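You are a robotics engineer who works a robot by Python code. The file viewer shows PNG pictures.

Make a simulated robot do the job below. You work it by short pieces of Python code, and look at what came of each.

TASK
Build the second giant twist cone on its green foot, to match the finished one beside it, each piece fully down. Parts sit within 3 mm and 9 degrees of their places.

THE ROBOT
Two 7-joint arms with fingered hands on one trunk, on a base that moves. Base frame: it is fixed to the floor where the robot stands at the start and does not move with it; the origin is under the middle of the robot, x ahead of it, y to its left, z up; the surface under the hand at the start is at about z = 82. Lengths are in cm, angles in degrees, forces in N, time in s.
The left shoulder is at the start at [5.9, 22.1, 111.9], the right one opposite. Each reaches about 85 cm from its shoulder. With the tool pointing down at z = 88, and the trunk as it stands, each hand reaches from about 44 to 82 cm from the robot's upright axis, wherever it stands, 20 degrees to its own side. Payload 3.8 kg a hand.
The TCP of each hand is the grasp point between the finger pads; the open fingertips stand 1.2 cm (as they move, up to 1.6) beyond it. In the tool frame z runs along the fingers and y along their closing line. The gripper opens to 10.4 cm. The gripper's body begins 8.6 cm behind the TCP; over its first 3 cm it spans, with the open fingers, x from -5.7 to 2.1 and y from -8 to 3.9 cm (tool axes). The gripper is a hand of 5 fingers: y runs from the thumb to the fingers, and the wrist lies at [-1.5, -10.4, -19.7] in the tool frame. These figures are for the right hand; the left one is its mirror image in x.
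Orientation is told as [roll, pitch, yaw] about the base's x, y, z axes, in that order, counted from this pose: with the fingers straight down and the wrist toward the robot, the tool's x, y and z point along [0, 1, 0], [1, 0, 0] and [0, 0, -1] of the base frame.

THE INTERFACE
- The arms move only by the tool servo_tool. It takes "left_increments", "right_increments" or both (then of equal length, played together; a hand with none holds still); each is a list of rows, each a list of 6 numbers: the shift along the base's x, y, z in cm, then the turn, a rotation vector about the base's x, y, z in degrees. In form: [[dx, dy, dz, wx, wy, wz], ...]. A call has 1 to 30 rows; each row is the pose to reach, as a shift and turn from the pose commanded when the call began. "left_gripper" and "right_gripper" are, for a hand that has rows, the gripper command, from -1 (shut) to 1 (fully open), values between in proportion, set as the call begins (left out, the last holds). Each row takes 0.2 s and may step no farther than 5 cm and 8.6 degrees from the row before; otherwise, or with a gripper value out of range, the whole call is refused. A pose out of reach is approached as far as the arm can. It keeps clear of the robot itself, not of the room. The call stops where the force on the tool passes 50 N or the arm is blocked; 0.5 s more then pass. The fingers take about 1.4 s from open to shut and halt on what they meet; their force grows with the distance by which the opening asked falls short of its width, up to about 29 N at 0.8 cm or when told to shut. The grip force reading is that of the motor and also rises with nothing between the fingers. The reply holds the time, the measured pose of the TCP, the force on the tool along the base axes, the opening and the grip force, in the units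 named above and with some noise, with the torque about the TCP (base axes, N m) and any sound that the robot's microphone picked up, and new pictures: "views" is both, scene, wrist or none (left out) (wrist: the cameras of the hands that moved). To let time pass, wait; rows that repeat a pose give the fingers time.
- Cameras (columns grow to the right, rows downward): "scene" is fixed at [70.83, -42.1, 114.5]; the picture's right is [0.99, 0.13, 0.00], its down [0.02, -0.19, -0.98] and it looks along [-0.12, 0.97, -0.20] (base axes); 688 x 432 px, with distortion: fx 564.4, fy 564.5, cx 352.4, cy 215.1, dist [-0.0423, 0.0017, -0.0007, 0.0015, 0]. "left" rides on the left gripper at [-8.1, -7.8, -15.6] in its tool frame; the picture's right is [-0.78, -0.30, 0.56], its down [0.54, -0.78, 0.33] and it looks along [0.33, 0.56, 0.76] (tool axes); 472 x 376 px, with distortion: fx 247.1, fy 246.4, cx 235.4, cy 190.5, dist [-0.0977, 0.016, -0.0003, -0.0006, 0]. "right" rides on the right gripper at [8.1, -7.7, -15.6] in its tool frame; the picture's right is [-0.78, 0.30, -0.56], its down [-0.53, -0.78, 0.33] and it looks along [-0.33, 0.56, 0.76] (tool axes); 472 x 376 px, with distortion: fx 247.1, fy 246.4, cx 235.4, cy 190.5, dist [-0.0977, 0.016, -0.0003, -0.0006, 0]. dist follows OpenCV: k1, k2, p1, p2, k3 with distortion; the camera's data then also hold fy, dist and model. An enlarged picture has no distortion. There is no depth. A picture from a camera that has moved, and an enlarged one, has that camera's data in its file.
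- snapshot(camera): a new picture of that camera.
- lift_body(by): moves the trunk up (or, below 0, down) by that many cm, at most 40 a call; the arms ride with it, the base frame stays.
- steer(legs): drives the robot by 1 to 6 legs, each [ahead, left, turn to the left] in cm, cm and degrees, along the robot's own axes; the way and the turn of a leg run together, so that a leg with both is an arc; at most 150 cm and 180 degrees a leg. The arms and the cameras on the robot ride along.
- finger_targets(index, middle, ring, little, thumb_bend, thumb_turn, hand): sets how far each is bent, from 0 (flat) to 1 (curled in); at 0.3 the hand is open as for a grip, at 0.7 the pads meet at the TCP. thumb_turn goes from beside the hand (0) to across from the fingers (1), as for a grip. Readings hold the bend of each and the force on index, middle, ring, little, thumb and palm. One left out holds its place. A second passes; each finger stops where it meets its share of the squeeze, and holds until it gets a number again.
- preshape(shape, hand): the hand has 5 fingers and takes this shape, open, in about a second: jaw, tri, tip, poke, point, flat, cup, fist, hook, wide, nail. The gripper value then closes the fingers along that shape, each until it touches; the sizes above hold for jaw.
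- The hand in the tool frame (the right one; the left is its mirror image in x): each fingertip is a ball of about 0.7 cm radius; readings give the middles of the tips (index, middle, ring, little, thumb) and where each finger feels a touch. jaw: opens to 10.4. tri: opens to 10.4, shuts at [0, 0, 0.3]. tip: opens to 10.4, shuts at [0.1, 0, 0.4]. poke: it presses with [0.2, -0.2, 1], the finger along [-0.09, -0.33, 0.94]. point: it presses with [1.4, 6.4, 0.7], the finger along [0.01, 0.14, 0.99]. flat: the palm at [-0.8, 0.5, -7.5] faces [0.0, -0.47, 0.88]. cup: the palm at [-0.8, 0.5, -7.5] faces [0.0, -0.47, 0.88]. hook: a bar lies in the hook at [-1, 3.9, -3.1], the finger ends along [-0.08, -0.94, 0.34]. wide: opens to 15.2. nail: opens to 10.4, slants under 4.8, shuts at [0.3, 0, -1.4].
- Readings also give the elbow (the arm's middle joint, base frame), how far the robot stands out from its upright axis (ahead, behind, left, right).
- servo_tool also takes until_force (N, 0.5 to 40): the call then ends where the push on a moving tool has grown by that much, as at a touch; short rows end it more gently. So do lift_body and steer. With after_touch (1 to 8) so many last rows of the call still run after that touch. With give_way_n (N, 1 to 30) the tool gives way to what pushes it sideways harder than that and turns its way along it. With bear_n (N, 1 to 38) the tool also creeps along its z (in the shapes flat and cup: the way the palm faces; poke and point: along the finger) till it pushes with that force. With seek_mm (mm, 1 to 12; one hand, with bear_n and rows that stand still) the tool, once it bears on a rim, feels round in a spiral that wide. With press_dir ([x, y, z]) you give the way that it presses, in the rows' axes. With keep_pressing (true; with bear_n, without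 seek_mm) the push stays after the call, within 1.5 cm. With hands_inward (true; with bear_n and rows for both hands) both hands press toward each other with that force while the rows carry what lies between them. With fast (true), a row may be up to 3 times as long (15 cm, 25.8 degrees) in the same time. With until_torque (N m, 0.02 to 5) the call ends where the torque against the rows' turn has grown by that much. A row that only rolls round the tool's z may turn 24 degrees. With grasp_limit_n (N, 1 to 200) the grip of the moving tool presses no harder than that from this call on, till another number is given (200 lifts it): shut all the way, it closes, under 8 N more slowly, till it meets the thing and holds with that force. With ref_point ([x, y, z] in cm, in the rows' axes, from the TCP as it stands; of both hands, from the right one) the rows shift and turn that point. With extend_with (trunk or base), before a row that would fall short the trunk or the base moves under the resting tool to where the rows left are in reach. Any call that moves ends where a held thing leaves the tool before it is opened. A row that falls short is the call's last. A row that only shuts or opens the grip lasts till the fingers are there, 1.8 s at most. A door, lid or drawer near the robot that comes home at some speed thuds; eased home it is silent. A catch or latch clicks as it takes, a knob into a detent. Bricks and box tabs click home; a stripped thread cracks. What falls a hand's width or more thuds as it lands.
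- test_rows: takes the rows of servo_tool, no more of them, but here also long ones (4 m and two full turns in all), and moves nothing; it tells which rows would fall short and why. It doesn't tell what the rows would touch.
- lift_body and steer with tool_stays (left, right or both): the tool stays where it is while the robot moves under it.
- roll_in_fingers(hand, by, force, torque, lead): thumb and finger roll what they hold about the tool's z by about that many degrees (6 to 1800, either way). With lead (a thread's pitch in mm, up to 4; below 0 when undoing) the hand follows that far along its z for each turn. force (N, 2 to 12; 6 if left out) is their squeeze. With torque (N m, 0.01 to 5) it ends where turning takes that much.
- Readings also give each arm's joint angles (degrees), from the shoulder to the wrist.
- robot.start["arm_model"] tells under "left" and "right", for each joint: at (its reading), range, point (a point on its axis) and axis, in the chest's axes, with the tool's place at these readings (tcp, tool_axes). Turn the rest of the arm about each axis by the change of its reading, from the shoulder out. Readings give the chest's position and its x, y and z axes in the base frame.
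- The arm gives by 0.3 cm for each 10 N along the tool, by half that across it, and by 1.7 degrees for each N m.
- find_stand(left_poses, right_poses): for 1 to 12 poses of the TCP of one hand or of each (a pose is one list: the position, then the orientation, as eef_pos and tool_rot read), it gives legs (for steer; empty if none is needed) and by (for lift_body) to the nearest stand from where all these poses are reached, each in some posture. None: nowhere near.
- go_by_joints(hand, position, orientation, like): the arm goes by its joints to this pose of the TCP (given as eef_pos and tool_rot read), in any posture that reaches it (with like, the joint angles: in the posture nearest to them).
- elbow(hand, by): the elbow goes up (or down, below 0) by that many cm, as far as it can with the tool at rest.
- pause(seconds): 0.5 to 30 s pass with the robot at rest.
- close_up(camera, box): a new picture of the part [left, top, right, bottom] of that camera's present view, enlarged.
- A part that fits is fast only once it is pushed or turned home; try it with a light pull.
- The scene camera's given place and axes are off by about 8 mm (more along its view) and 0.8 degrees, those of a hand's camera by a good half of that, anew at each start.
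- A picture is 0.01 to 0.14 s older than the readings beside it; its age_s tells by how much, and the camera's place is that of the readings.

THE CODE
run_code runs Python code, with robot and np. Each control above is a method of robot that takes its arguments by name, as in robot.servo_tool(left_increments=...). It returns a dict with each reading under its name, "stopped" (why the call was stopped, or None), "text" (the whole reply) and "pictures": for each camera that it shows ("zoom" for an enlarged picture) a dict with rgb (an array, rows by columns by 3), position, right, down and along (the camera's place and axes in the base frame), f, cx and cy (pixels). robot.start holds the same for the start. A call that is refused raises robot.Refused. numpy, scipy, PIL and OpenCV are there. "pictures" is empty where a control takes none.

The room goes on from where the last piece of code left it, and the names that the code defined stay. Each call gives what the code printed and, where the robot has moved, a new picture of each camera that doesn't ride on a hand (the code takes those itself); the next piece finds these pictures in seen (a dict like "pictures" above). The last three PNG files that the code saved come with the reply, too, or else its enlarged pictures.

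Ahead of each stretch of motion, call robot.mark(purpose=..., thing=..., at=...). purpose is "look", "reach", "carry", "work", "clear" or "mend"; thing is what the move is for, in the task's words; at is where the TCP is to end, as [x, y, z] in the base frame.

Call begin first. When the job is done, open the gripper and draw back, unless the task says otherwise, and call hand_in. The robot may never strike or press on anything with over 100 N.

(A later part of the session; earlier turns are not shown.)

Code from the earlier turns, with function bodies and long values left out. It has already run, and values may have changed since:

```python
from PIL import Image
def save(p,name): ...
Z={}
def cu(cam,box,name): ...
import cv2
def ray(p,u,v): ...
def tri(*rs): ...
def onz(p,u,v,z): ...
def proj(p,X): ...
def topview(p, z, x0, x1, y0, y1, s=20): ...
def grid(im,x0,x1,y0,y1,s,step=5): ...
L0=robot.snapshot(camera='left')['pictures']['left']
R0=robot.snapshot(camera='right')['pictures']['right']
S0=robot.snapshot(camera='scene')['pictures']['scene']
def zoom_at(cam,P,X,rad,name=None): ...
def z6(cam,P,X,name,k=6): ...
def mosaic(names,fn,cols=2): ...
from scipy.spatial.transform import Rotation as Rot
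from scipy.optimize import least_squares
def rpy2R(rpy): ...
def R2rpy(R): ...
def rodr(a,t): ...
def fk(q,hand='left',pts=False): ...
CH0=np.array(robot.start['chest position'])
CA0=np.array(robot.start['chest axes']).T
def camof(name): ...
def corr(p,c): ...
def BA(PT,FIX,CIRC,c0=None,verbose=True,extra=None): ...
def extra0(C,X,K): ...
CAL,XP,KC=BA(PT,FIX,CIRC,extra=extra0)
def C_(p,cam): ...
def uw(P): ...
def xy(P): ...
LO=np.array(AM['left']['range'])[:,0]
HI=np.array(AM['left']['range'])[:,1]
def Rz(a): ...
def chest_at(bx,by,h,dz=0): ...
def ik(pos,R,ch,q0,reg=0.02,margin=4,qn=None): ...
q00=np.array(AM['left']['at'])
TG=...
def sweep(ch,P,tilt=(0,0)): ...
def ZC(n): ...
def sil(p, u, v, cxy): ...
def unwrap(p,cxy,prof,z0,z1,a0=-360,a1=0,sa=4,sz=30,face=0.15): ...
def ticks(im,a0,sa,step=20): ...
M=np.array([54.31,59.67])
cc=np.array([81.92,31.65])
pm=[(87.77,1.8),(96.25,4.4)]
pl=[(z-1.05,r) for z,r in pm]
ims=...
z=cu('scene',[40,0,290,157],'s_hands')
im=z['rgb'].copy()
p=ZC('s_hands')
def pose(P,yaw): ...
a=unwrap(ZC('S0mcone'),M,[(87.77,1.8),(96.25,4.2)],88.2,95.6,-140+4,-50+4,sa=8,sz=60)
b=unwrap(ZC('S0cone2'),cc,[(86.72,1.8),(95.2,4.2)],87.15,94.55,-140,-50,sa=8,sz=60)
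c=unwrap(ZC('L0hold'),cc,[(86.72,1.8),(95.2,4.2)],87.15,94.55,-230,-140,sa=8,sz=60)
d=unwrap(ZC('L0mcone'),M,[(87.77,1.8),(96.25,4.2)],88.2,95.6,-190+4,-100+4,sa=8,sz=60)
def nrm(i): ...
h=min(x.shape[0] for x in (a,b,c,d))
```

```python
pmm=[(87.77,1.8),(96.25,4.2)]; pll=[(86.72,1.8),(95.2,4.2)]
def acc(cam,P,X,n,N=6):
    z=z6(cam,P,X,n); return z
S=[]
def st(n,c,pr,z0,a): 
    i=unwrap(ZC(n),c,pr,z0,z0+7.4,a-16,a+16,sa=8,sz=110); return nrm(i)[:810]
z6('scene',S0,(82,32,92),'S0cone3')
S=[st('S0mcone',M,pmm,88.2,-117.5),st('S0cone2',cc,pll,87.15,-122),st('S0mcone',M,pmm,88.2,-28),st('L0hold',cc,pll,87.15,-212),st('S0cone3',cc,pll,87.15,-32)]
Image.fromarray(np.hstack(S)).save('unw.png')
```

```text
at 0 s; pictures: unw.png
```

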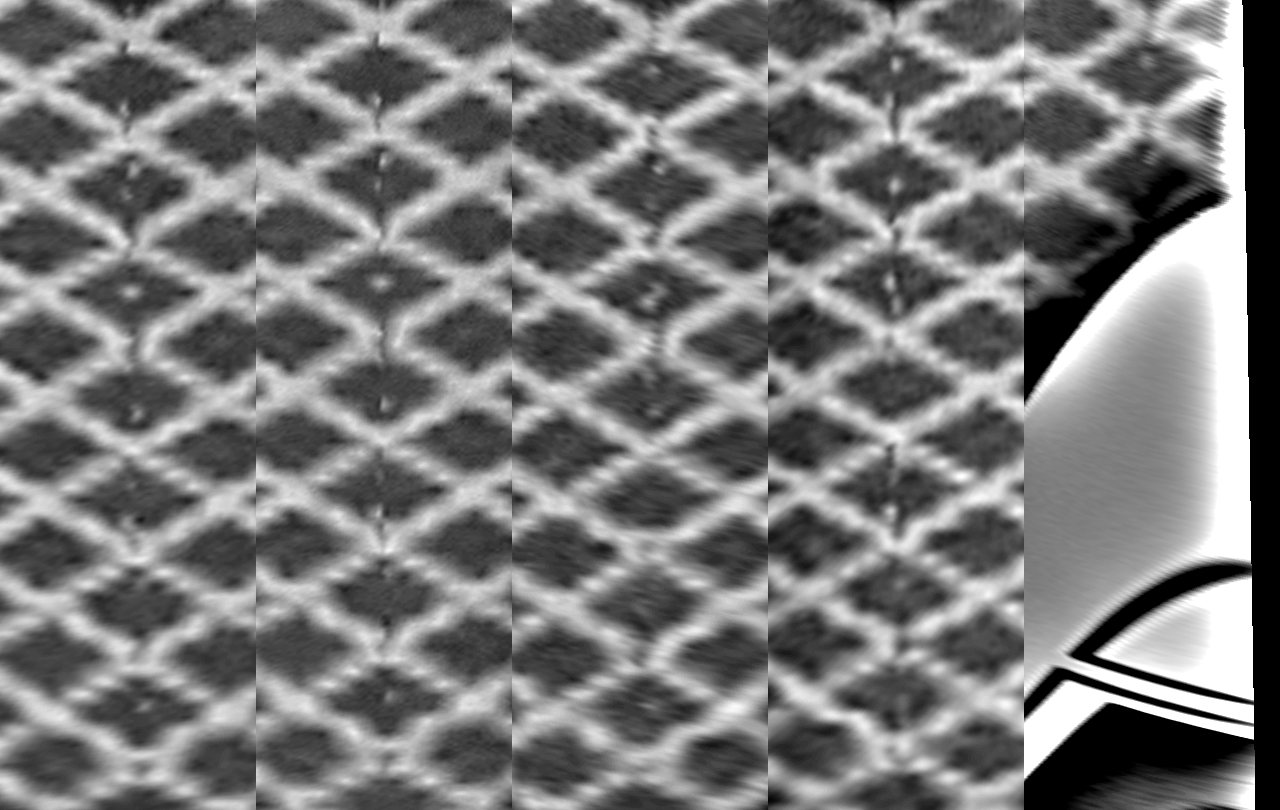

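```python
def arm_pts(q,ch):
    x,Rt,P=fk(q,pts=True); c,A=ch
    return c+A@x, A@Rt, c+P@A.T
def swivel(q,ch):
    _,_,P=arm_pts(q,ch); S,E,W=P[1],P[3],P[5]; n=(W-S)/np.linalg.norm(W-S)
    dn=np.array([0,0,-1.]); dn=dn-n*(dn@n); dn/=np.linalg.norm(dn); lf=np.cross(n,dn)
    e=E-S; return np.degrees(np.arctan2(e@lf,e@dn))
MPROF=np.array([(82,6.2),(84,6.2),(84.1,2.5),(88,2.5),(96,4.3),(96.3,5.2),(98.4,5.2),(100.4,6.1),(102.4,4.3),(104,4.8),(106,2.8),(107.5,3.2),(110.6,1.0),(112.2,1.7),(113.6,1.0),(115.4,0.3)])
MZ=np.arange(82,115.5,0.4); MR=np.interp(MZ,*MPROF.T)
def dist_model(Q,cxy=M,zmax=116):
    r=np.linalg.norm(Q[:,:2]-cxy,axis=1); k=MZ<=zmax
    return np.sqrt(np.maximum(r[:,None]-MR[k],0)**2+(Q[:,2:3]-MZ[k])**2).min(1)
HS=np.array([(1.5,-10.4,-19.7,4.5),(1.5,-7.2,-15.4,4.2),(1.5,-4,-12,4.2),(1.7,0.5,-9.5,3.2),(4,0,-9,1.9),(4,-5,-11,1.9),(0,-5,-9,2.5),(-8.5,-8.4,-16.4,2.2),(4.3,3.5,-4,1.3),(0,4,-3.5,1.3),(0,-4,-3,1.3)])
def spheres(q,ch):
    x,R,P=arm_pts(q,ch); S,E,W=P[1],P[3],P[5]
    s=[np.r_[S+(E-S)*t,5] for t in np.linspace(0,1,6)]+[np.r_[E,6.3]]+[np.r_[P[4]+(W-P[4])*t,3.6] for t in np.linspace(-.2,1,12)]
    s+= [np.r_[x+R@h[:3],h[3]] for h in HS]
    return np.array(s)
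def clear(q,ch):
    s=spheres(q,ch); U=np.array([uw(p[:3]) for p in s]); r=s[:,3]
    hd=np.sqrt((U[:,0]-np.clip(U[:,0],36,49))**2+(U[:,1]-53.4)**2+(U[:,2]-102)**2)-1.2
    return dict(model=(dist_model(s[:,:3])-r).min(),back=(96-U[:,0]-r).min(),left=(57.8-U[:,1]-r).min(),handle=(hd-r).min())
def ik_sw(pos,R,ch,sw,q0,margin=3):
    c,A=ch; x=A.T@(np.array(pos)-c); Rt=A.T@R
    def f(q):
        a,b=fk(q); return np.r_[(a-x), np.degrees(Rot.from_matrix(b@Rt.T).as_rotvec())*0.5, 0.02*((swivel(q,ch)-sw+180)%360-180)]
    s=least_squares(f,np.clip(q0,LO+margin+.01,HI-margin-.01),bounds=(LO+margin,HI-margin),max_nfev=40)
    return s.x,np.linalg.norm(s.fun[:6])
def solve(P,yaw,ch,sw,tilt=(0,0)):
    q=np.array([60,30,60,60,60,-70,0.])
    for y in np.linspace(0,yaw,int(abs(yaw)//45)+2):
        q,e=ik_sw(xy(P),rpy2R([tilt[0],tilt[1],y+13.5]),ch,sw,q)
    return q,e
print('swivel now',swivel(q00,(CH0,CA0)),clear(q00,(CH0,CA0)))
def report(st,poses,sws=(30,70,110,150),dz=0):
    b=xy((st[0],st[1],0)); ch=chest_at(b[0],b[1],st[2]+13.5,dz)
    print(st,'shoulder',uw(ch[0]+ch[1]@np.array([3.97,22.09,0])))
    for n,P,y in poses:
        for sw in sws:
            q,e=solve(P,y,ch,sw)
            if e<0.1: print('  ',n,y,'sw',round(swivel(q,ch)),q.round().astype(int).tolist(),{k:round(v,1) for k,v in clear(q,ch).items()})
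            else: print('  ',n,y,sw,'no',round(e,1))
report((12,6,-38),[('big',(71.2,26,88.4),-142),('big',(71.2,26,88.4),141),('bigplace',(84.55,44,104.2),80),('bigplace',(84.55,44,104.2),3),('mid',(86.2,25.7,88),-90)])
```

```text
swivel now 39.18743019258563 {'model': np.float64(12.492565137930338), 'back': np.float64(43.45724560071194), 'left': np.float64(5.434772175948976), 'handle': np.float64(9.791438040593011)}
(12, 6, -38) shoulder [ 30.14  19.77 111.92]
   big -142 sw 74 [0, 76, 20, 79, 109, -112, -111] {'model': np.float64(0.1), 'back': np.float64(11.2), 'left': np.float64(10.2), 'handle': np.float64(5.1)}
   big -142 sw 74 [0, 76, 19, 79, 109, -112, -111] {'model': np.float64(0.1), 'back': np.float64(11.2), 'left': np.float64(10.3), 'handle': np.float64(5.1)}
   big -142 sw 93 [-63, 87, 68, 79, 123, -102, -116] {'model': np.float64(1.2), 'back': np.float64(11.2), 'left': np.float64(9.6), 'handle': np.float64(7.2)}
   big -142 sw 93 [-63, 87, 67, 79, 123, -102, -116] {'model': np.float64(1.2), 'back': np.float64(11.1), 'left': np.float64(9.6), 'handle': np.float64(7.2)}
   big 141 30 no 0.1
   big 141 70 no 0.2
   big 141 110 no 0.1
   big 141 sw 154 [-23, 136, -13, 89, 136, -85, 169] {'model': np.float64(11.2), 'back': np.float64(10.7), 'left': np.float64(23.8), 'handle': np.float64(28.3)}
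   bigplace 80 sw 67 [55, 86, -19, 69, 37, -112, 81] {'model': np.float64(2.6), 'back': np.float64(2.3), 'left': np.float64(8.3), 'handle': np.float64(9.1)}
   bigplace 80 sw 73 [-63, 91, 94, 69, 43, -110, 84] {'model': np.float64(2.9), 'back': np.float64(2.3), 'left': np.float64(8.3), 'handle': np.float64(9.7)}
   bigplace 80 sw 110 [12, 112, -11, 69, 77, -93, 94] {'model': np.float64(7.4), 'back': np.float64(2.3), 'left': np.float64(8.3), 'handle': np.float64(17.2)}
   bigplace 80 sw 150 [-3, 134, -31, 69, 111, -72, 92] {'model': np.float64(9.2), 'back': np.float64(2.3), 'left': np.float64(8.3), 'handle': np.float64(27.0)}
   bigplace 3 sw 30 [13, 67, 55, 78, 44, -96, -2] {'model': np.float64(-2.0), 'back': np.float64(6.2), 'left': np.float64(7.9), 'handle': np.float64(5.5)}
   bigplace 3 sw 67 [-63, 74, 100, 78, 73, -78, 9] {'model': np.float64(1.3), 'back': np.float64(6.2), 'left': np.float64(5.8), 'handle': np.float64(4.2)}
   bigplace 3 sw 67 [-63, 74, 100, 78, 73, -78, 9] {'model': np.float64(1.2), 'back': np.float64(6.2), 'left': np.float64(5.8), 'handle': np.float64(4.2)}
   bigplace 3 sw 67 [-63, 74, 100, 78, 73, -78, 9] {'model': np.float64(1.2), 'back': np.float64(6.2), 'left': np.float64(5.8), 'handle': np.float64(4.2)}
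   mid -90 sw 30 [54, 57, 8, 42, 69, -104, -87] {'model': np.float64(2.2), 'back': np.float64(3.8), 'left': np.float64(17.2), 'handle': np.float64(15.5)}
   mid -90 sw 70 [62, 72, -36, 42, 107, -91, -86] {'model': np.float64(0.7), 'back': np.float64(3.8), 'left': np.float64(16.6), 'handle': np.float64(12.5)}
   mid -90 sw 113 [-63, 106, 51, 42, 148, -79, -95] {'model': np.float64(3.0), 'back': np.float64(3.8), 'left': np.float64(16.5), 'handle': np.float64(15.0)}
   mid -90 sw 126 [-53, 110, 29, 42, 161, -77, -99] {'model': np.float64(3.8), 'back': np.float64(3.8), 'left': np.float64(17.2), 'handle': np.float64(16.6)}
at 0 s; pictures: none, as the robot has not moved
```

```python
def report(st,poses,sws=(10,35,60),dz=0):
    b=xy((st[0],st[1],0)); ch=chest_at(b[0],b[1],st[2]+13.5,dz)
    print(st,dz,'shoulder',uw(ch[0]+ch[1]@np.array([3.97,22.09,0])))
    for n,P,y in poses:
        for sw in sws:
            q,e=solve(P,y,ch,sw)
            if e<0.1: print('  ',n,y,'sw',round(swivel(q,ch)),q.round().astype(int).tolist(),{k:round(float(v),1) for k,v in clear(q,ch).items()})
            else: print('  ',n,y,sw,'no',round(e,1))
POS=[('cone',(87.05,11.6,99.5),68),('conepl',(84.55,44,100.4),71),('big',(71.2,26,88.4),-142),('bigplace',(84.55,44,104.2),80),('mid',(86.2,25.7,88),-90),('midpl',(84.55,44,110),74),('top',(70.6,12,86),-100),('chpl',(84.55,44,116),40)]
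report((13,8,-40),POS,dz=20)
```

```text
(13, 8, -40) 20 shoulder [ 31.61  21.13 131.92]
   cone 68 sw 10 [48, 18, 7, 67, -29, -106, 82] {'model': 22.6, 'back': 2.0, 'left': 31.7, 'handle': 31.4}
   cone 68 sw 35 [49, 33, -14, 67, -3, -110, 95] {'model': 17.9, 'back': 2.0, 'left': 30.2, 'handle': 27.5}
   cone 68 sw 60 [57, 46, -39, 67, 23, -108, 109] {'model': 15.5, 'back': 2.0, 'left': 26.6, 'handle': 26.8}
   conepl 71 sw 10 [25, 32, 46, 80, -22, -93, 54] {'model': 7.8, 'back': 3.9, 'left': 7.8, 'handle': 17.9}
   conepl 71 sw 35 [11, 45, 36, 80, 0, -96, 69] {'model': 4.8, 'back': 3.9, 'left': 7.8, 'handle': 12.7}
   conepl 71 sw 60 [-4, 59, 30, 80, 21, -94, 84] {'model': 3.5, 'back': 3.9, 'left': 7.8, 'handle': 12.5}
   big -142 sw 45 [12, 44, 20, 66, 68, -112, -127] {'model': 2.6, 'back': 11.2, 'left': 16.7, 'handle': 13.4}
   big -142 sw 45 [12, 44, 20, 66, 68, -112, -127] {'model': 2.6, 'back': 11.2, 'left': 16.7, 'handle': 13.4}
   big -142 sw 60 [9, 52, 10, 66, 82, -104, -125] {'model': 2.6, 'back': 11.2, 'left': 14.1, 'handle': 12.8}
   bigplace 80 sw 10 [30, 36, 43, 78, -25, -102, 60] {'model': 8.8, 'back': 2.3, 'left': 8.3, 'handle': 18.6}
   bigplace 80 sw 35 [16, 49, 33, 78, -1, -105, 75] {'model': 5.8, 'back': 2.3, 'left': 8.3, 'handle': 13.9}
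   bigplace 80 sw 60 [1, 63, 27, 78, 23, -102, 90] {'model': 4.9, 'back': 2.3, 'left': 8.3, 'handle': 14.1}
   mid -90 10 no 0.5
   mid -90 35 no 0.5
   mid -90 60 no 0.5
   midpl 74 sw 10 [32, 39, 43, 83, -23, -106, 51] {'model': 9.5, 'back': 3.4, 'left': 8.0, 'handle': 18.5}
   midpl 74 sw 35 [16, 53, 36, 83, 2, -108, 67] {'model': 6.5, 'back': 3.4, 'left': 8.0, 'handle': 14.1}
   midpl 74 sw 60 [-4, 67, 36, 83, 26, -105, 83] {'model': 7.3, 'back': 3.4, 'left': 8.0, 'handle': 15.2}
   top -100 sw 10 [15, 14, 34, 85, 46, -99, -89] {'model': 13.4, 'back': 17.6, 'left': 26.9, 'handle': 21.4}
   top -100 sw 35 [7, 30, 20, 85, 66, -86, -80] {'model': 10.5, 'back': 17.6, 'left': 19.4, 'handle': 14.4}
   top -100 sw 60 [2, 47, 5, 85, 84, -70, -76] {'model': 8.2, 'back': 17.6, 'left': 13.9, 'handle': 11.2}
   chpl 40 sw 10 [28, 43, 51, 92, -2, -102, 20] {'model': 8.4, 'back': 7.1, 'left': 7.0, 'handle': 16.5}
   chpl 40 sw 35 [5, 55, 52, 92, 19, -100, 37] {'model': 7.8, 'back': 7.1, 'left': 7.0, 'handle': 12.7}
   chpl 40 sw 60 [-28, 66, 64, 92, 39, -92, 51] {'model': 11.4, 'back': 7.1, 'left': 6.1, 'handle': 15.5}
at 0 s; pictures: none, as the robot has not moved
```

```python
robot.mark(purpose='reach',thing='waffle cone',at=[81.9,31.7,99.6])
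r=robot.lift_body(by=20)
print(r['text'])
L1=robot.snapshot(camera='left')['pictures']['left']; R1=robot.snapshot(camera='right')['pictures']['right']
Z['L1']=L1; Z['R1']=R1
mosaic(['L1','R1'],'m1.png')
```

```text
time: 3.1
left_eef_pos: [37.14, 46.61, 127.4]
left_tool_rot: [-0.1, 0.2, -0.1]
left_wrist_force: [0.2, -0.4, -0.3]
left_wrist_torque: [-0.01, 0.02, -0.01]
left_opening: 10.38
left_gripper_force: 0.1
left_shape: jaw
left_bend: [0.3, 0.3, 0.3, 0.3, 0.3, 0.97]
left_finger forces: [0.0, 0.1, 0.0, 0.0, 0.1, 0.0]
left_fingertips: [[-0.59, 5.85, 0.31], [1.04, 5.87, 0.45], [2.83, 6.01, -0.01], [4.28, 5.65, -1.91], [0.03, -5.89, 0.13]]
left_joint angles: [13.6, 60.9, 35.3, 113.5, 68.3, -107.4, 5.5]
left_elbow: [6.68, 48.54, 121.08]
right_eef_pos: [49.83, 7.31, 129.96]
right_tool_rot: [-0.1, 0.2, 0.0]
right_wrist_force: [0.8, -0.4, 0.1]
right_wrist_torque: [-0.01, 0.0, -0.01]
right_opening: 10.35
right_gripper_force: 0.1
right_shape: jaw
right_bend: [0.3, 0.3, 0.3, 0.3, 0.3, 0.97]
right_finger forces: [0.0, 0.1, 0.0, 0.0, 0.0, 0.0]
right_fingertips: [[0.57, 5.79, 0.34], [-1.11, 5.92, 0.41], [-2.85, 5.92, 0.02], [-4.34, 5.67, -1.95], [-0.06, -5.94, 0.19]]
right_joint angles: [109.2, 10.5, -83.5, 83.5, -108.1, 91.0, -108.1]
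right_elbow: [28.81, -24.45, 142.77]
trunk travel left (down, up): [-40.0, 5.6]
robot x, y, heading: [-0.2, -0.34, 0.4]
stands out: [57.5, 31.7, 55.0, 30.8]
chest position: [-2.65, 0.06, 132.98]
chest axes: [[0.9999, 0.0, -0.0103], [0.0, 1.0, -0.0002], [0.0103, 0.0002, 0.9999]]
at 3 s; pictures: scene, m1.png
```

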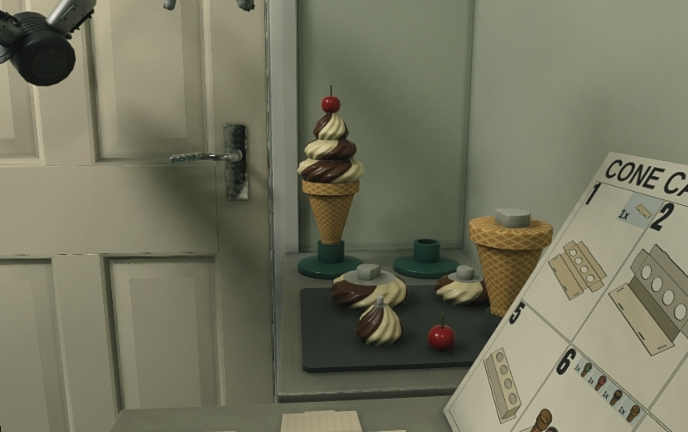

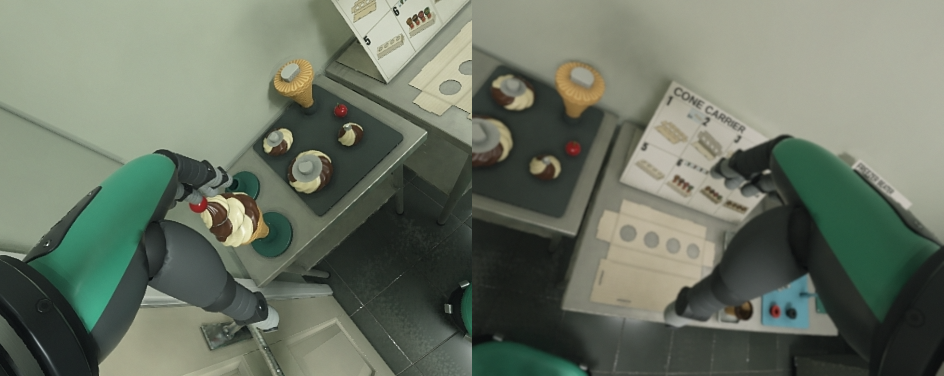

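```python
z6('left',L1,(63.2,42,86),'L1big'); z6('left',L1,(77.8,45.1,86),'L1mid'); z6('left',L1,(69.5,27.2,86),'L1top'); z6('left',L1,(82,31.6,96),'L1cone')
z6('left',L1,(72,62.5,86),'L1foot'); z6('left',L1,(54.3,59.7,110),'L1mch')
mosaic(['L1big','L1mid','L1top','L1cone','L1foot','L1mch'],'m1.png',3)
z6('right',R1,(63.2,42,86),'R1big'); z6('right',R1,(77.8,45.1,86),'R1mid'); z6('right',R1,(69.5,27.2,86),'R1top'); z6('right',R1,(82,31.6,96),'R1cone')
mosaic(['R1big','R1mid','R1top','R1cone'],'m2.png',2)
cu('left',[322,130,472,250],'L1leg'); cu('left',[372,260,472,360],'L1base'); cu('right',[0,200,150,320],'R1leg'); cu('right',[0,290,140,376],'R1base')
mosaic([np.clip(Z[n]['rgb']*1.8,0,255).astype(np.uint8) for n in ['L1leg','L1base','R1leg','R1base']],'m3.png',2)
```

```text
L1leg {'position': [29.24, 38.59, 143.0], 'right': [-0.3, -0.777, -0.554], 'down': [-0.776, 0.536, -0.332], 'along': [0.554, 0.331, -0.764], 'f': 670.3, 'cx': -238.1, 'cy': 189.3, 'age_s': 0.024} (376, 472, 3)
L1base {'position': [29.24, 38.59, 143.0], 'right': [-0.3, -0.777, -0.554], 'down': [-0.776, 0.536, -0.332], 'along': [0.554, 0.331, -0.764], 'f': 760.3, 'cx': -381.1, 'cy': -223.4, 'age_s': 0.024} (376, 472, 3)
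R1leg {'position': [42.16, 15.51, 145.76], 'right': [0.298, -0.775, 0.558], 'down': [-0.779, -0.535, -0.328], 'along': [0.552, -0.336, -0.763], 'f': 656.5, 'cx': 701.3, 'cy': -18.6, 'age_s': 0.017} (376, 472, 3)
R1base {'position': [42.16, 15.51, 145.76], 'right': [0.298, -0.775, 0.558], 'down': [-0.779, -0.535, -0.328], 'along': [0.552, -0.336, -0.763], 'f': 680.2, 'cx': 742.6, 'cy': -232.1, 'age_s': 0.017} (376, 472, 3)
at 3 s; pictures: R1leg.png, R1base.png, m3.png
```

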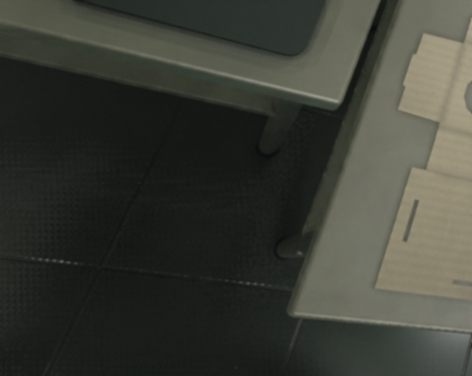

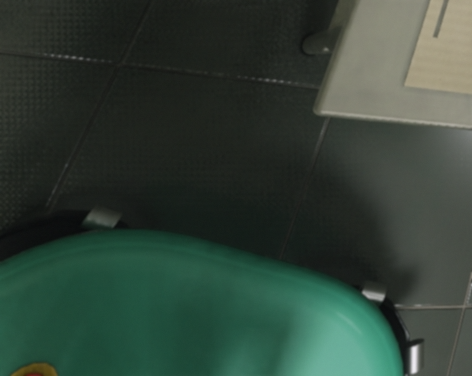

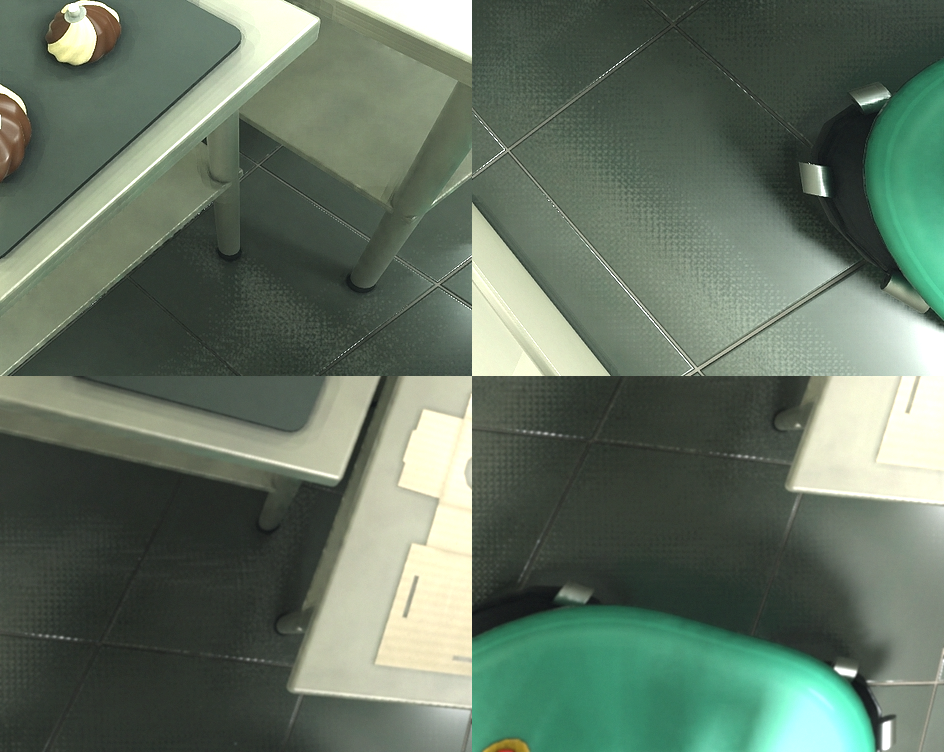

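View /workdir/runs/start0/m1.png

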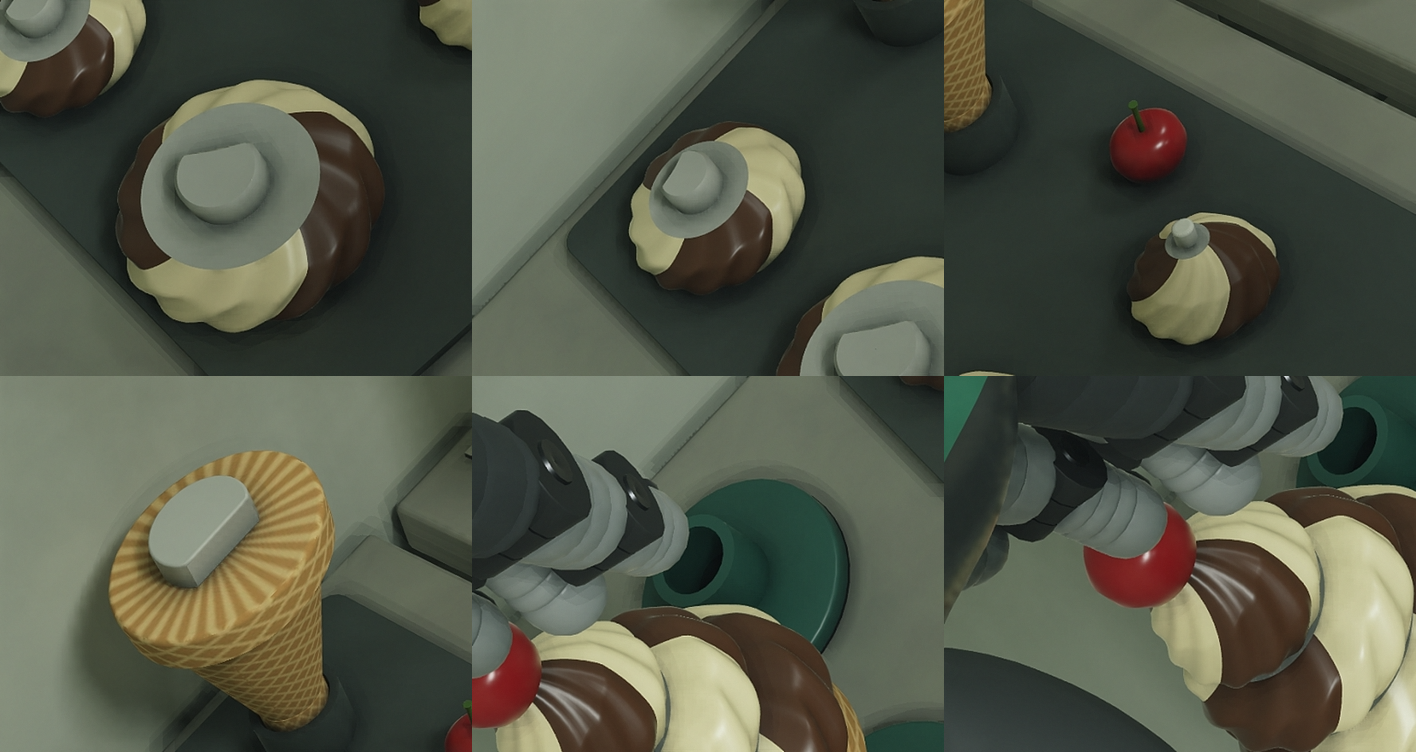

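View /workdir/runs/start0/m2.png

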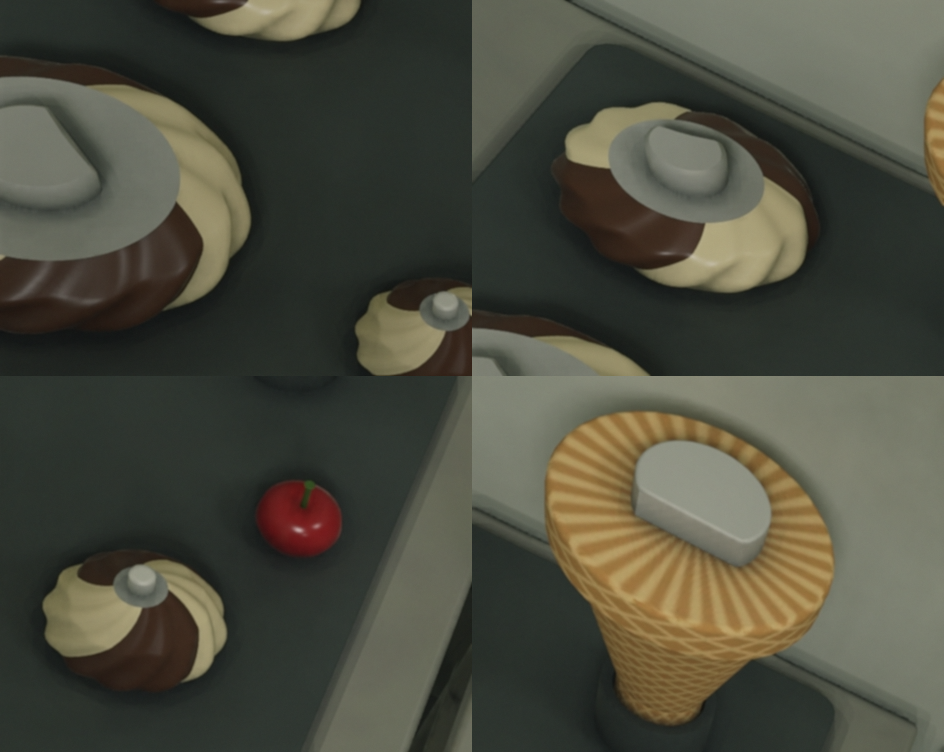

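```python
print('wheel',tri(ray(ZC('L1base'),398,97),ray(ZC('R1base'),103,218)))
print('leg',tri(ray(ZC('L1leg'),362,282),ray(ZC('R1leg'),287,246)), uw(onz(ZC('L1leg'),362,282,1)))
for z in (8,15):
    print(z,[onz(ZC('L1base'),u,v,z).round(1).tolist() for u,v in ((398,85),(328,178),(412,290),(352,120))],[onz(ZC('R1base'),u,v,z).round(1).tolist() for u,v in ((103,208),(375,283),(425,355))])
for z in (20,30,40):
    print(z,[onz(ZC('R1base'),u,v,z).round(1).tolist() for u,v in ((0,262),(130,228),(260,255),(360,295),(400,350))],[onz(ZC('L1base'),u,v,z).round(1).tolist() for u,v in ((470,57),(393,170),(470,322))])
o,d=ray(ZC('L1leg'),405,218); 
for z in (15,20,25,30): print('shelf',z,uw(o+d*(z-o[2])/d[2]))
print('poster top',tri(ray(C_(S0,'scene'),610,152),ray(C_(R0,'right'),258,4)))
```

```text
wheel (array([21.96, 18.1 , 17.63]), [0.09634799847761694, 0.09634799847761422])
leg (array([48.05,  7.33,  3.13]), [0.3373103187514954, 0.33731031875148676]) [48.27 -4.7   1.  ]
8 [[22.4, 15.6, 8.0], [16.1, 28.3, 8.0], [4.3, 28.4, 8.0], [20.7, 22.1, 8.0]] [[21.5, 19.1, 8.0], [21.6, -18.9, 8.0], [15.1, -30.9, 8.0]]
15 [[22.8, 16.8, 15.0], [16.8, 28.8, 15.0], [5.6, 29.0, 15.0], [21.2, 22.9, 15.0]] [[22.6, 18.9, 15.0], [22.7, -17.1, 15.0], [16.5, -28.6, 15.0]]
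20 [[16.4, 24.4, 20.0], [22.2, 14.9, 20.0], [23.0, -0.3, 20.0], [21.8, -14.7, 20.0], [17.3, -23.3, 20.0]] [[23.2, 10.6, 20.0], [16.2, 23.5, 20.0], [3.0, 26.9, 20.0]]
30 [[18.5, 23.6, 30.0], [23.8, 14.9, 30.0], [24.6, 0.9, 30.0], [23.4, -12.4, 30.0], [19.3, -20.2, 30.0]] [[23.7, 12.8, 30.0], [17.3, 24.7, 30.0], [5.2, 27.8, 30.0]]
40 [[20.5, 22.9, 40.0], [25.4, 14.9, 40.0], [26.1, 2.1, 40.0], [25.1, -10.0, 40.0], [21.3, -17.1, 40.0]] [[24.2, 15.1, 40.0], [18.4, 25.9, 40.0], [7.3, 28.8, 40.0]]
shelf 15 [ 50.05 -12.03  15.  ]
shelf 20 [ 49.57 -10.37  20.  ]
shelf 25 [49.09 -8.71 25.  ]
shelf 30 [48.61 -7.05 30.  ]
poster top (array([ 88.  ,  15.29, 108.61]), [0.042526304180529245, 0.04252630418056285])
at 3 s; pictures: none, as the robot has not moved
```

```python
CH1=np.array(r['chest position']) if 'chest position' in r else np.array([-2.65,0.06,132.98])
CH1=np.array([-2.65,0.06,132.98]); CA1=np.array([[0.9999,0,-0.0103],[0,1,-0.0002],[0.0103,0.0002,0.9999]]).T
def chest_at(bx,by,h,dz=0): return np.array([bx,by,0])+Rz(h)@(CH1+np.array([0.2,0.34,dz])), Rz(h)@CA1
POS=[('cone',(87.05,11.6,99.5),67),('conepl',(84.55,44,100.4),71),('big',(71.2,26,88.4),-142),('bigplace',(84.55,44,106),80),('mid',(86.2,25.7,88),-84),('midpl',(84.55,44,110),80),('top',(70.6,12,86),-100),('toppl',(84.55,44,112),70),('chpl',(84.55,44,116),40)]
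report((18.5,11.5,-45),POS,sws=(15,45))
```

```text
(18.5, 11.5, -45) 0 shoulder [ 35.48  26.33 132.93]
   cone 67 sw 15 [35, 20, 3, 72, -24, -112, 89] {'model': 17.4, 'back': 2.2, 'left': 26.5, 'handle': 27.1}
   cone 67 45 no 0.1
   conepl 71 sw 15 [5, 27, 47, 94, -19, -101, 60] {'model': 5.4, 'back': 3.9, 'left': 7.8, 'handle': 12.6}
   conepl 71 sw 45 [-14, 44, 39, 94, 7, -103, 81] {'model': 1.5, 'back': 3.9, 'left': 7.8, 'handle': 7.5}
   big -142 sw 39 [-5, 35, 28, 79, 65, -112, -119] {'model': 2.5, 'back': 11.2, 'left': 12.7, 'handle': 9.0}
   big -142 sw 45 [-7, 39, 25, 79, 70, -109, -118] {'model': 2.2, 'back': 11.2, 'left': 11.3, 'handle': 8.4}
   bigplace 80 sw 15 [10, 33, 45, 93, -22, -112, 64] {'model': 5.9, 'back': 2.3, 'left': 8.3, 'handle': 13.4}
   bigplace 80 45 no 0.1
   mid -84 sw 15 [16, 34, 40, 54, 50, -88, -89] {'model': 3.5, 'back': 3.9, 'left': 17.1, 'handle': 15.5}
   mid -84 sw 45 [7, 46, 20, 54, 77, -77, -84] {'model': 0.8, 'back': 3.9, 'left': 13.2, 'handle': 12.5}
   midpl 80 sw 2 [21, 29, 48, 94, -35, -112, 52] {'model': 8.9, 'back': 2.3, 'left': 8.3, 'handle': 17.8}
   midpl 80 sw 69 [-35, 67, 49, 94, 35, -112, 101] {'model': 7.2, 'back': 2.3, 'left': 2.8, 'handle': 15.4}
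   top -100 sw 15 [-2, 13, 30, 92, 49, -91, -81] {'model': 11.1, 'back': 17.6, 'left': 20.7, 'handle': 15.2}
   top -100 sw 45 [-11, 34, 13, 92, 70, -74, -70] {'model': 6.8, 'back': 17.6, 'left': 12.0, 'handle': 8.1}
   toppl 70 sw 6 [18, 32, 49, 99, -28, -112, 45] {'model': 7.8, 'back': 4.1, 'left': 7.7, 'handle': 16.1}
   toppl 70 sw 60 [-29, 61, 51, 99, 27, -112, 86] {'model': 6.5, 'back': 4.1, 'left': 3.2, 'handle': 12.9}
   chpl 40 sw 15 [7, 39, 55, 106, -1, -109, 26] {'model': 5.1, 'back': 7.1, 'left': 7.0, 'handle': 11.5}
   chpl 40 sw 45 [-24, 52, 61, 106, 26, -104, 49] {'model': 7.0, 'back': 7.1, 'left': 4.1, 'handle': 9.6}
at 3 s; pictures: none, as the robot has not moved
```

```python
report((15,6.5,-45),POS,sws=(15,45))
report((15,6.5,-45),POS[2:6],sws=(15,45),dz=5)
```

```text
(15, 6.5, -45) 0 shoulder [ 31.98  21.33 132.93]
   cone 67 sw 15 [35, 24, 8, 68, -23, -106, 85] {'model': 21.4, 'back': 2.2, 'left': 31.5, 'handle': 30.2}
   cone 67 sw 45 [37, 41, -18, 68, 7, -109, 101] {'model': 16.7, 'back': 2.2, 'left': 28.1, 'handle': 26.6}
   conepl 71 sw 15 [9, 34, 50, 80, -18, -94, 58] {'model': 7.1, 'back': 3.9, 'left': 7.8, 'handle': 16.8}
   conepl 71 sw 45 [-11, 49, 41, 80, 8, -95, 76] {'model': 4.2, 'back': 3.9, 'left': 7.8, 'handle': 12.2}
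   big -142 sw 42 [-1, 42, 28, 66, 65, -112, -128] {'model': 2.5, 'back': 11.2, 'left': 17.1, 'handle': 14.0}
   big -142 sw 45 [-2, 43, 26, 66, 68, -111, -128] {'model': 2.6, 'back': 11.2, 'left': 16.6, 'handle': 13.7}
   bigplace 80 sw 15 [14, 40, 47, 80, -20, -104, 62] {'model': 8.4, 'back': 2.3, 'left': 8.3, 'handle': 17.6}
   bigplace 80 sw 45 [-7, 54, 40, 80, 9, -106, 81] {'model': 5.4, 'back': 2.3, 'left': 8.3, 'handle': 13.8}
   mid -84 sw 15 [32, 47, 33, 22, 51, -83, -104] {'model': 7.3, 'back': 3.9, 'left': 17.1, 'handle': 23.0}
   mid -84 sw 45 [29, 53, 6, 22, 80, -78, -101] {'model': 6.4, 'back': 3.9, 'left': 17.1, 'handle': 22.3}
   midpl 80 sw 15 [16, 43, 46, 81, -20, -108, 59] {'model': 9.1, 'back': 2.3, 'left': 8.3, 'handle': 18.0}
   midpl 80 sw 45 [-6, 58, 42, 81, 10, -110, 79] {'model': 6.4, 'back': 2.3, 'left': 8.3, 'handle': 14.7}
   top -100 sw 15 [2, 17, 36, 84, 50, -95, -88] {'model': 12.9, 'back': 17.6, 'left': 25.2, 'handle': 19.9}
   top -100 sw 45 [-9, 35, 20, 84, 73, -79, -79] {'model': 9.7, 'back': 17.6, 'left': 16.9, 'handle': 12.7}
   toppl 70 sw 15 [14, 43, 49, 86, -16, -107, 50] {'model': 8.9, 'back': 4.1, 'left': 7.7, 'handle': 17.3}
   toppl 70 sw 45 [-11, 58, 48, 86, 13, -107, 70] {'model': 7.0, 'back': 4.1, 'left': 7.7, 'handle': 14.1}
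   chpl 40 sw 15 [8, 45, 58, 93, 2, -102, 23] {'model': 8.0, 'back': 7.1, 'left': 7.0, 'handle': 15.4}
   chpl 40 sw 45 [-24, 57, 64, 93, 27, -97, 43] {'model': 9.1, 'back': 7.1, 'left': 7.0, 'handle': 13.2}
(15, 6.5, -45) 5 shoulder [ 31.98  21.33 137.93]
   big -142 sw 25 [8, 33, 36, 55, 45, -112, -140] {'model': 2.6, 'back': 11.2, 'left': 17.7, 'handle': 19.5}
   big -142 sw 45 [2, 42, 22, 55, 64, -105, -134] {'model': 2.6, 'back': 11.2, 'left': 17.7, 'handle': 17.6}
   bigplace 80 sw 15 [12, 36, 48, 77, -20, -98, 65] {'model': 9.6, 'back': 2.3, 'left': 8.3, 'handle': 19.7}
   bigplace 80 sw 45 [-7, 51, 37, 77, 7, -100, 83] {'model': 7.0, 'back': 2.3, 'left': 8.3, 'handle': 16.8}
   mid -84 15 no 1.5
   mid -84 45 no 1.5
   midpl 80 sw 15 [13, 39, 47, 79, -20, -103, 63] {'model': 10.3, 'back': 2.3, 'left': 8.3, 'handle': 20.0}
   midpl 80 sw 45 [-7, 54, 39, 79, 8, -105, 81] {'model': 8.3, 'back': 2.3, 'left': 8.3, 'handle': 17.4}
at 3 s; pictures: none, as the robot has not moved
```

```python
robot.mark(purpose='reach',thing='waffle cone',at=[81.9,31.7,99.6])
r=robot.steer(legs=[[10.35,15.3,-31.9]])
print(r['text'])
L2=robot.snapshot(camera='left')['pictures']['left']; R2=robot.snapshot(camera='right')['pictures']['right']
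Z['L2']=L2; Z['R2']=R2
mosaic(['L2','R2'],'m1.png')
print(uw(r['robot x, y, heading'][:2]), uw(r['left_eef_pos']))
```

```text
time: 5.5
left_eef_pos: [70.44, 31.56, 127.47]
left_tool_rot: [-0.1, 0.1, -32.1]
left_wrist_force: [0.0, -0.5, 0.4]
left_wrist_torque: [0.0, 0.02, -0.02]
left_opening: 10.38
left_gripper_force: 0.0
left_shape: jaw
left_bend: [0.3, 0.3, 0.3, 0.3, 0.3, 0.97]
left_finger forces: [0.0, 0.0, 0.0, 0.1, 0.1, 0.1]
left_fingertips: [[-0.59, 5.85, 0.31], [1.04, 5.87, 0.45], [2.83, 6.01, -0.01], [4.28, 5.65, -1.91], [0.03, -5.89, 0.13]]
left_joint angles: [13.8, 61.1, 35.1, 113.3, 68.4, -107.3, 5.6]
left_elbow: [45.37, 49.35, 121.29]
right_eef_pos: [60.33, -8.53, 130.27]
right_tool_rot: [-0.2, 0.2, -32.0]
right_wrist_force: [0.1, -0.9, 0.2]
right_wrist_torque: [0.03, 0.03, -0.02]
right_opening: 10.35
right_gripper_force: 0.1
right_shape: jaw
right_bend: [0.3, 0.3, 0.3, 0.3, 0.3, 0.97]
right_finger forces: [0.0, 0.1, 0.0, 0.0, 0.1, 0.0]
right_fingertips: [[0.57, 5.79, 0.34], [-1.11, 5.92, 0.41], [-2.85, 5.92, 0.02], [-4.34, 5.67, -1.95], [-0.06, -5.94, 0.19]]
right_joint angles: [109.2, 10.5, -83.5, 83.6, -108.1, 91.0, -108.2]
right_elbow: [25.56, -24.5, 142.63]
trunk travel left (down, up): [-39.9, 5.7]
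robot x, y, heading: [14.2, 11.96, -32.1]
stands out: [57.5, 37.9, 55.1, 36.0]
chest position: [11.96, 13.11, 132.97]
chest axes: [[0.8479, -0.5301, -0.0107], [0.5301, 0.8479, -0.0007], [0.0094, -0.0051, 0.9999]]
[16.6   8.31] [ 75.86  14.24 127.47]
at 6 s; pictures: scene, m1.png
```

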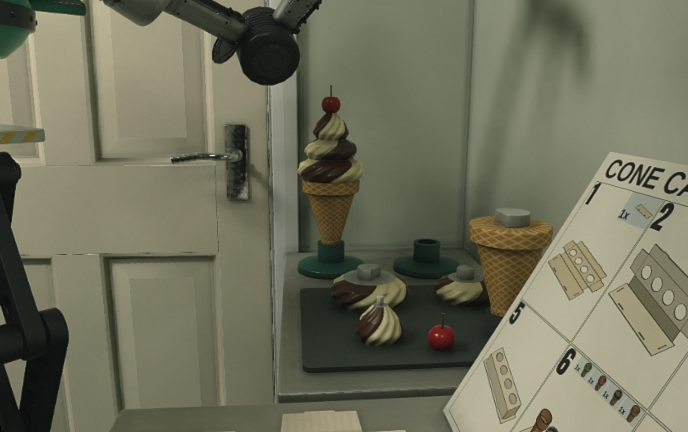

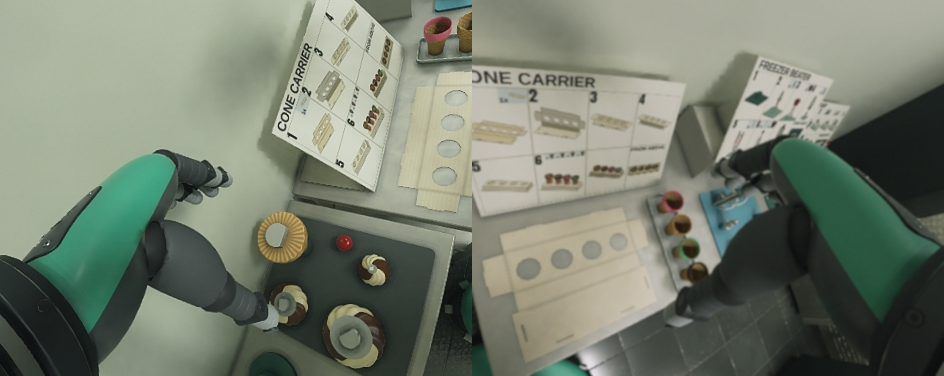

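```python
z6('left',L2,(63.2,42,86),'L2big'); z6('left',L2,(77.8,45.1,86),'L2mid'); z6('left',L2,(69.5,27.2,86),'L2top'); z6('left',L2,(82,31.6,97),'L2cone')
z6('left',L2,(72,62.5,86),'L2foot'); z6('left',L2,(69,11.5,83),'L2post')
mosaic(['L2big','L2mid','L2top','L2cone','L2foot','L2post'],'m1.png',3)
for n,X in (('L2top',XP['stem']),('L2top',XP['toppeg']),('L2big',XP['bigA']),('L2big',XP['bigB']),('L2post',XP['post']),('L2post',XP['cardB'])): print(n,proj(ZC(n),X))
```

```text
L2top [[124.59  96.27]]
L2top [[306.59 259.55]]
L2big [[168.94 178.04]]
L2big [[234.23 142.5 ]]
L2post [[ 92.06 140.8 ]]
L2post [[338.39 240.01]]
at 6 s; pictures: m1.png
```

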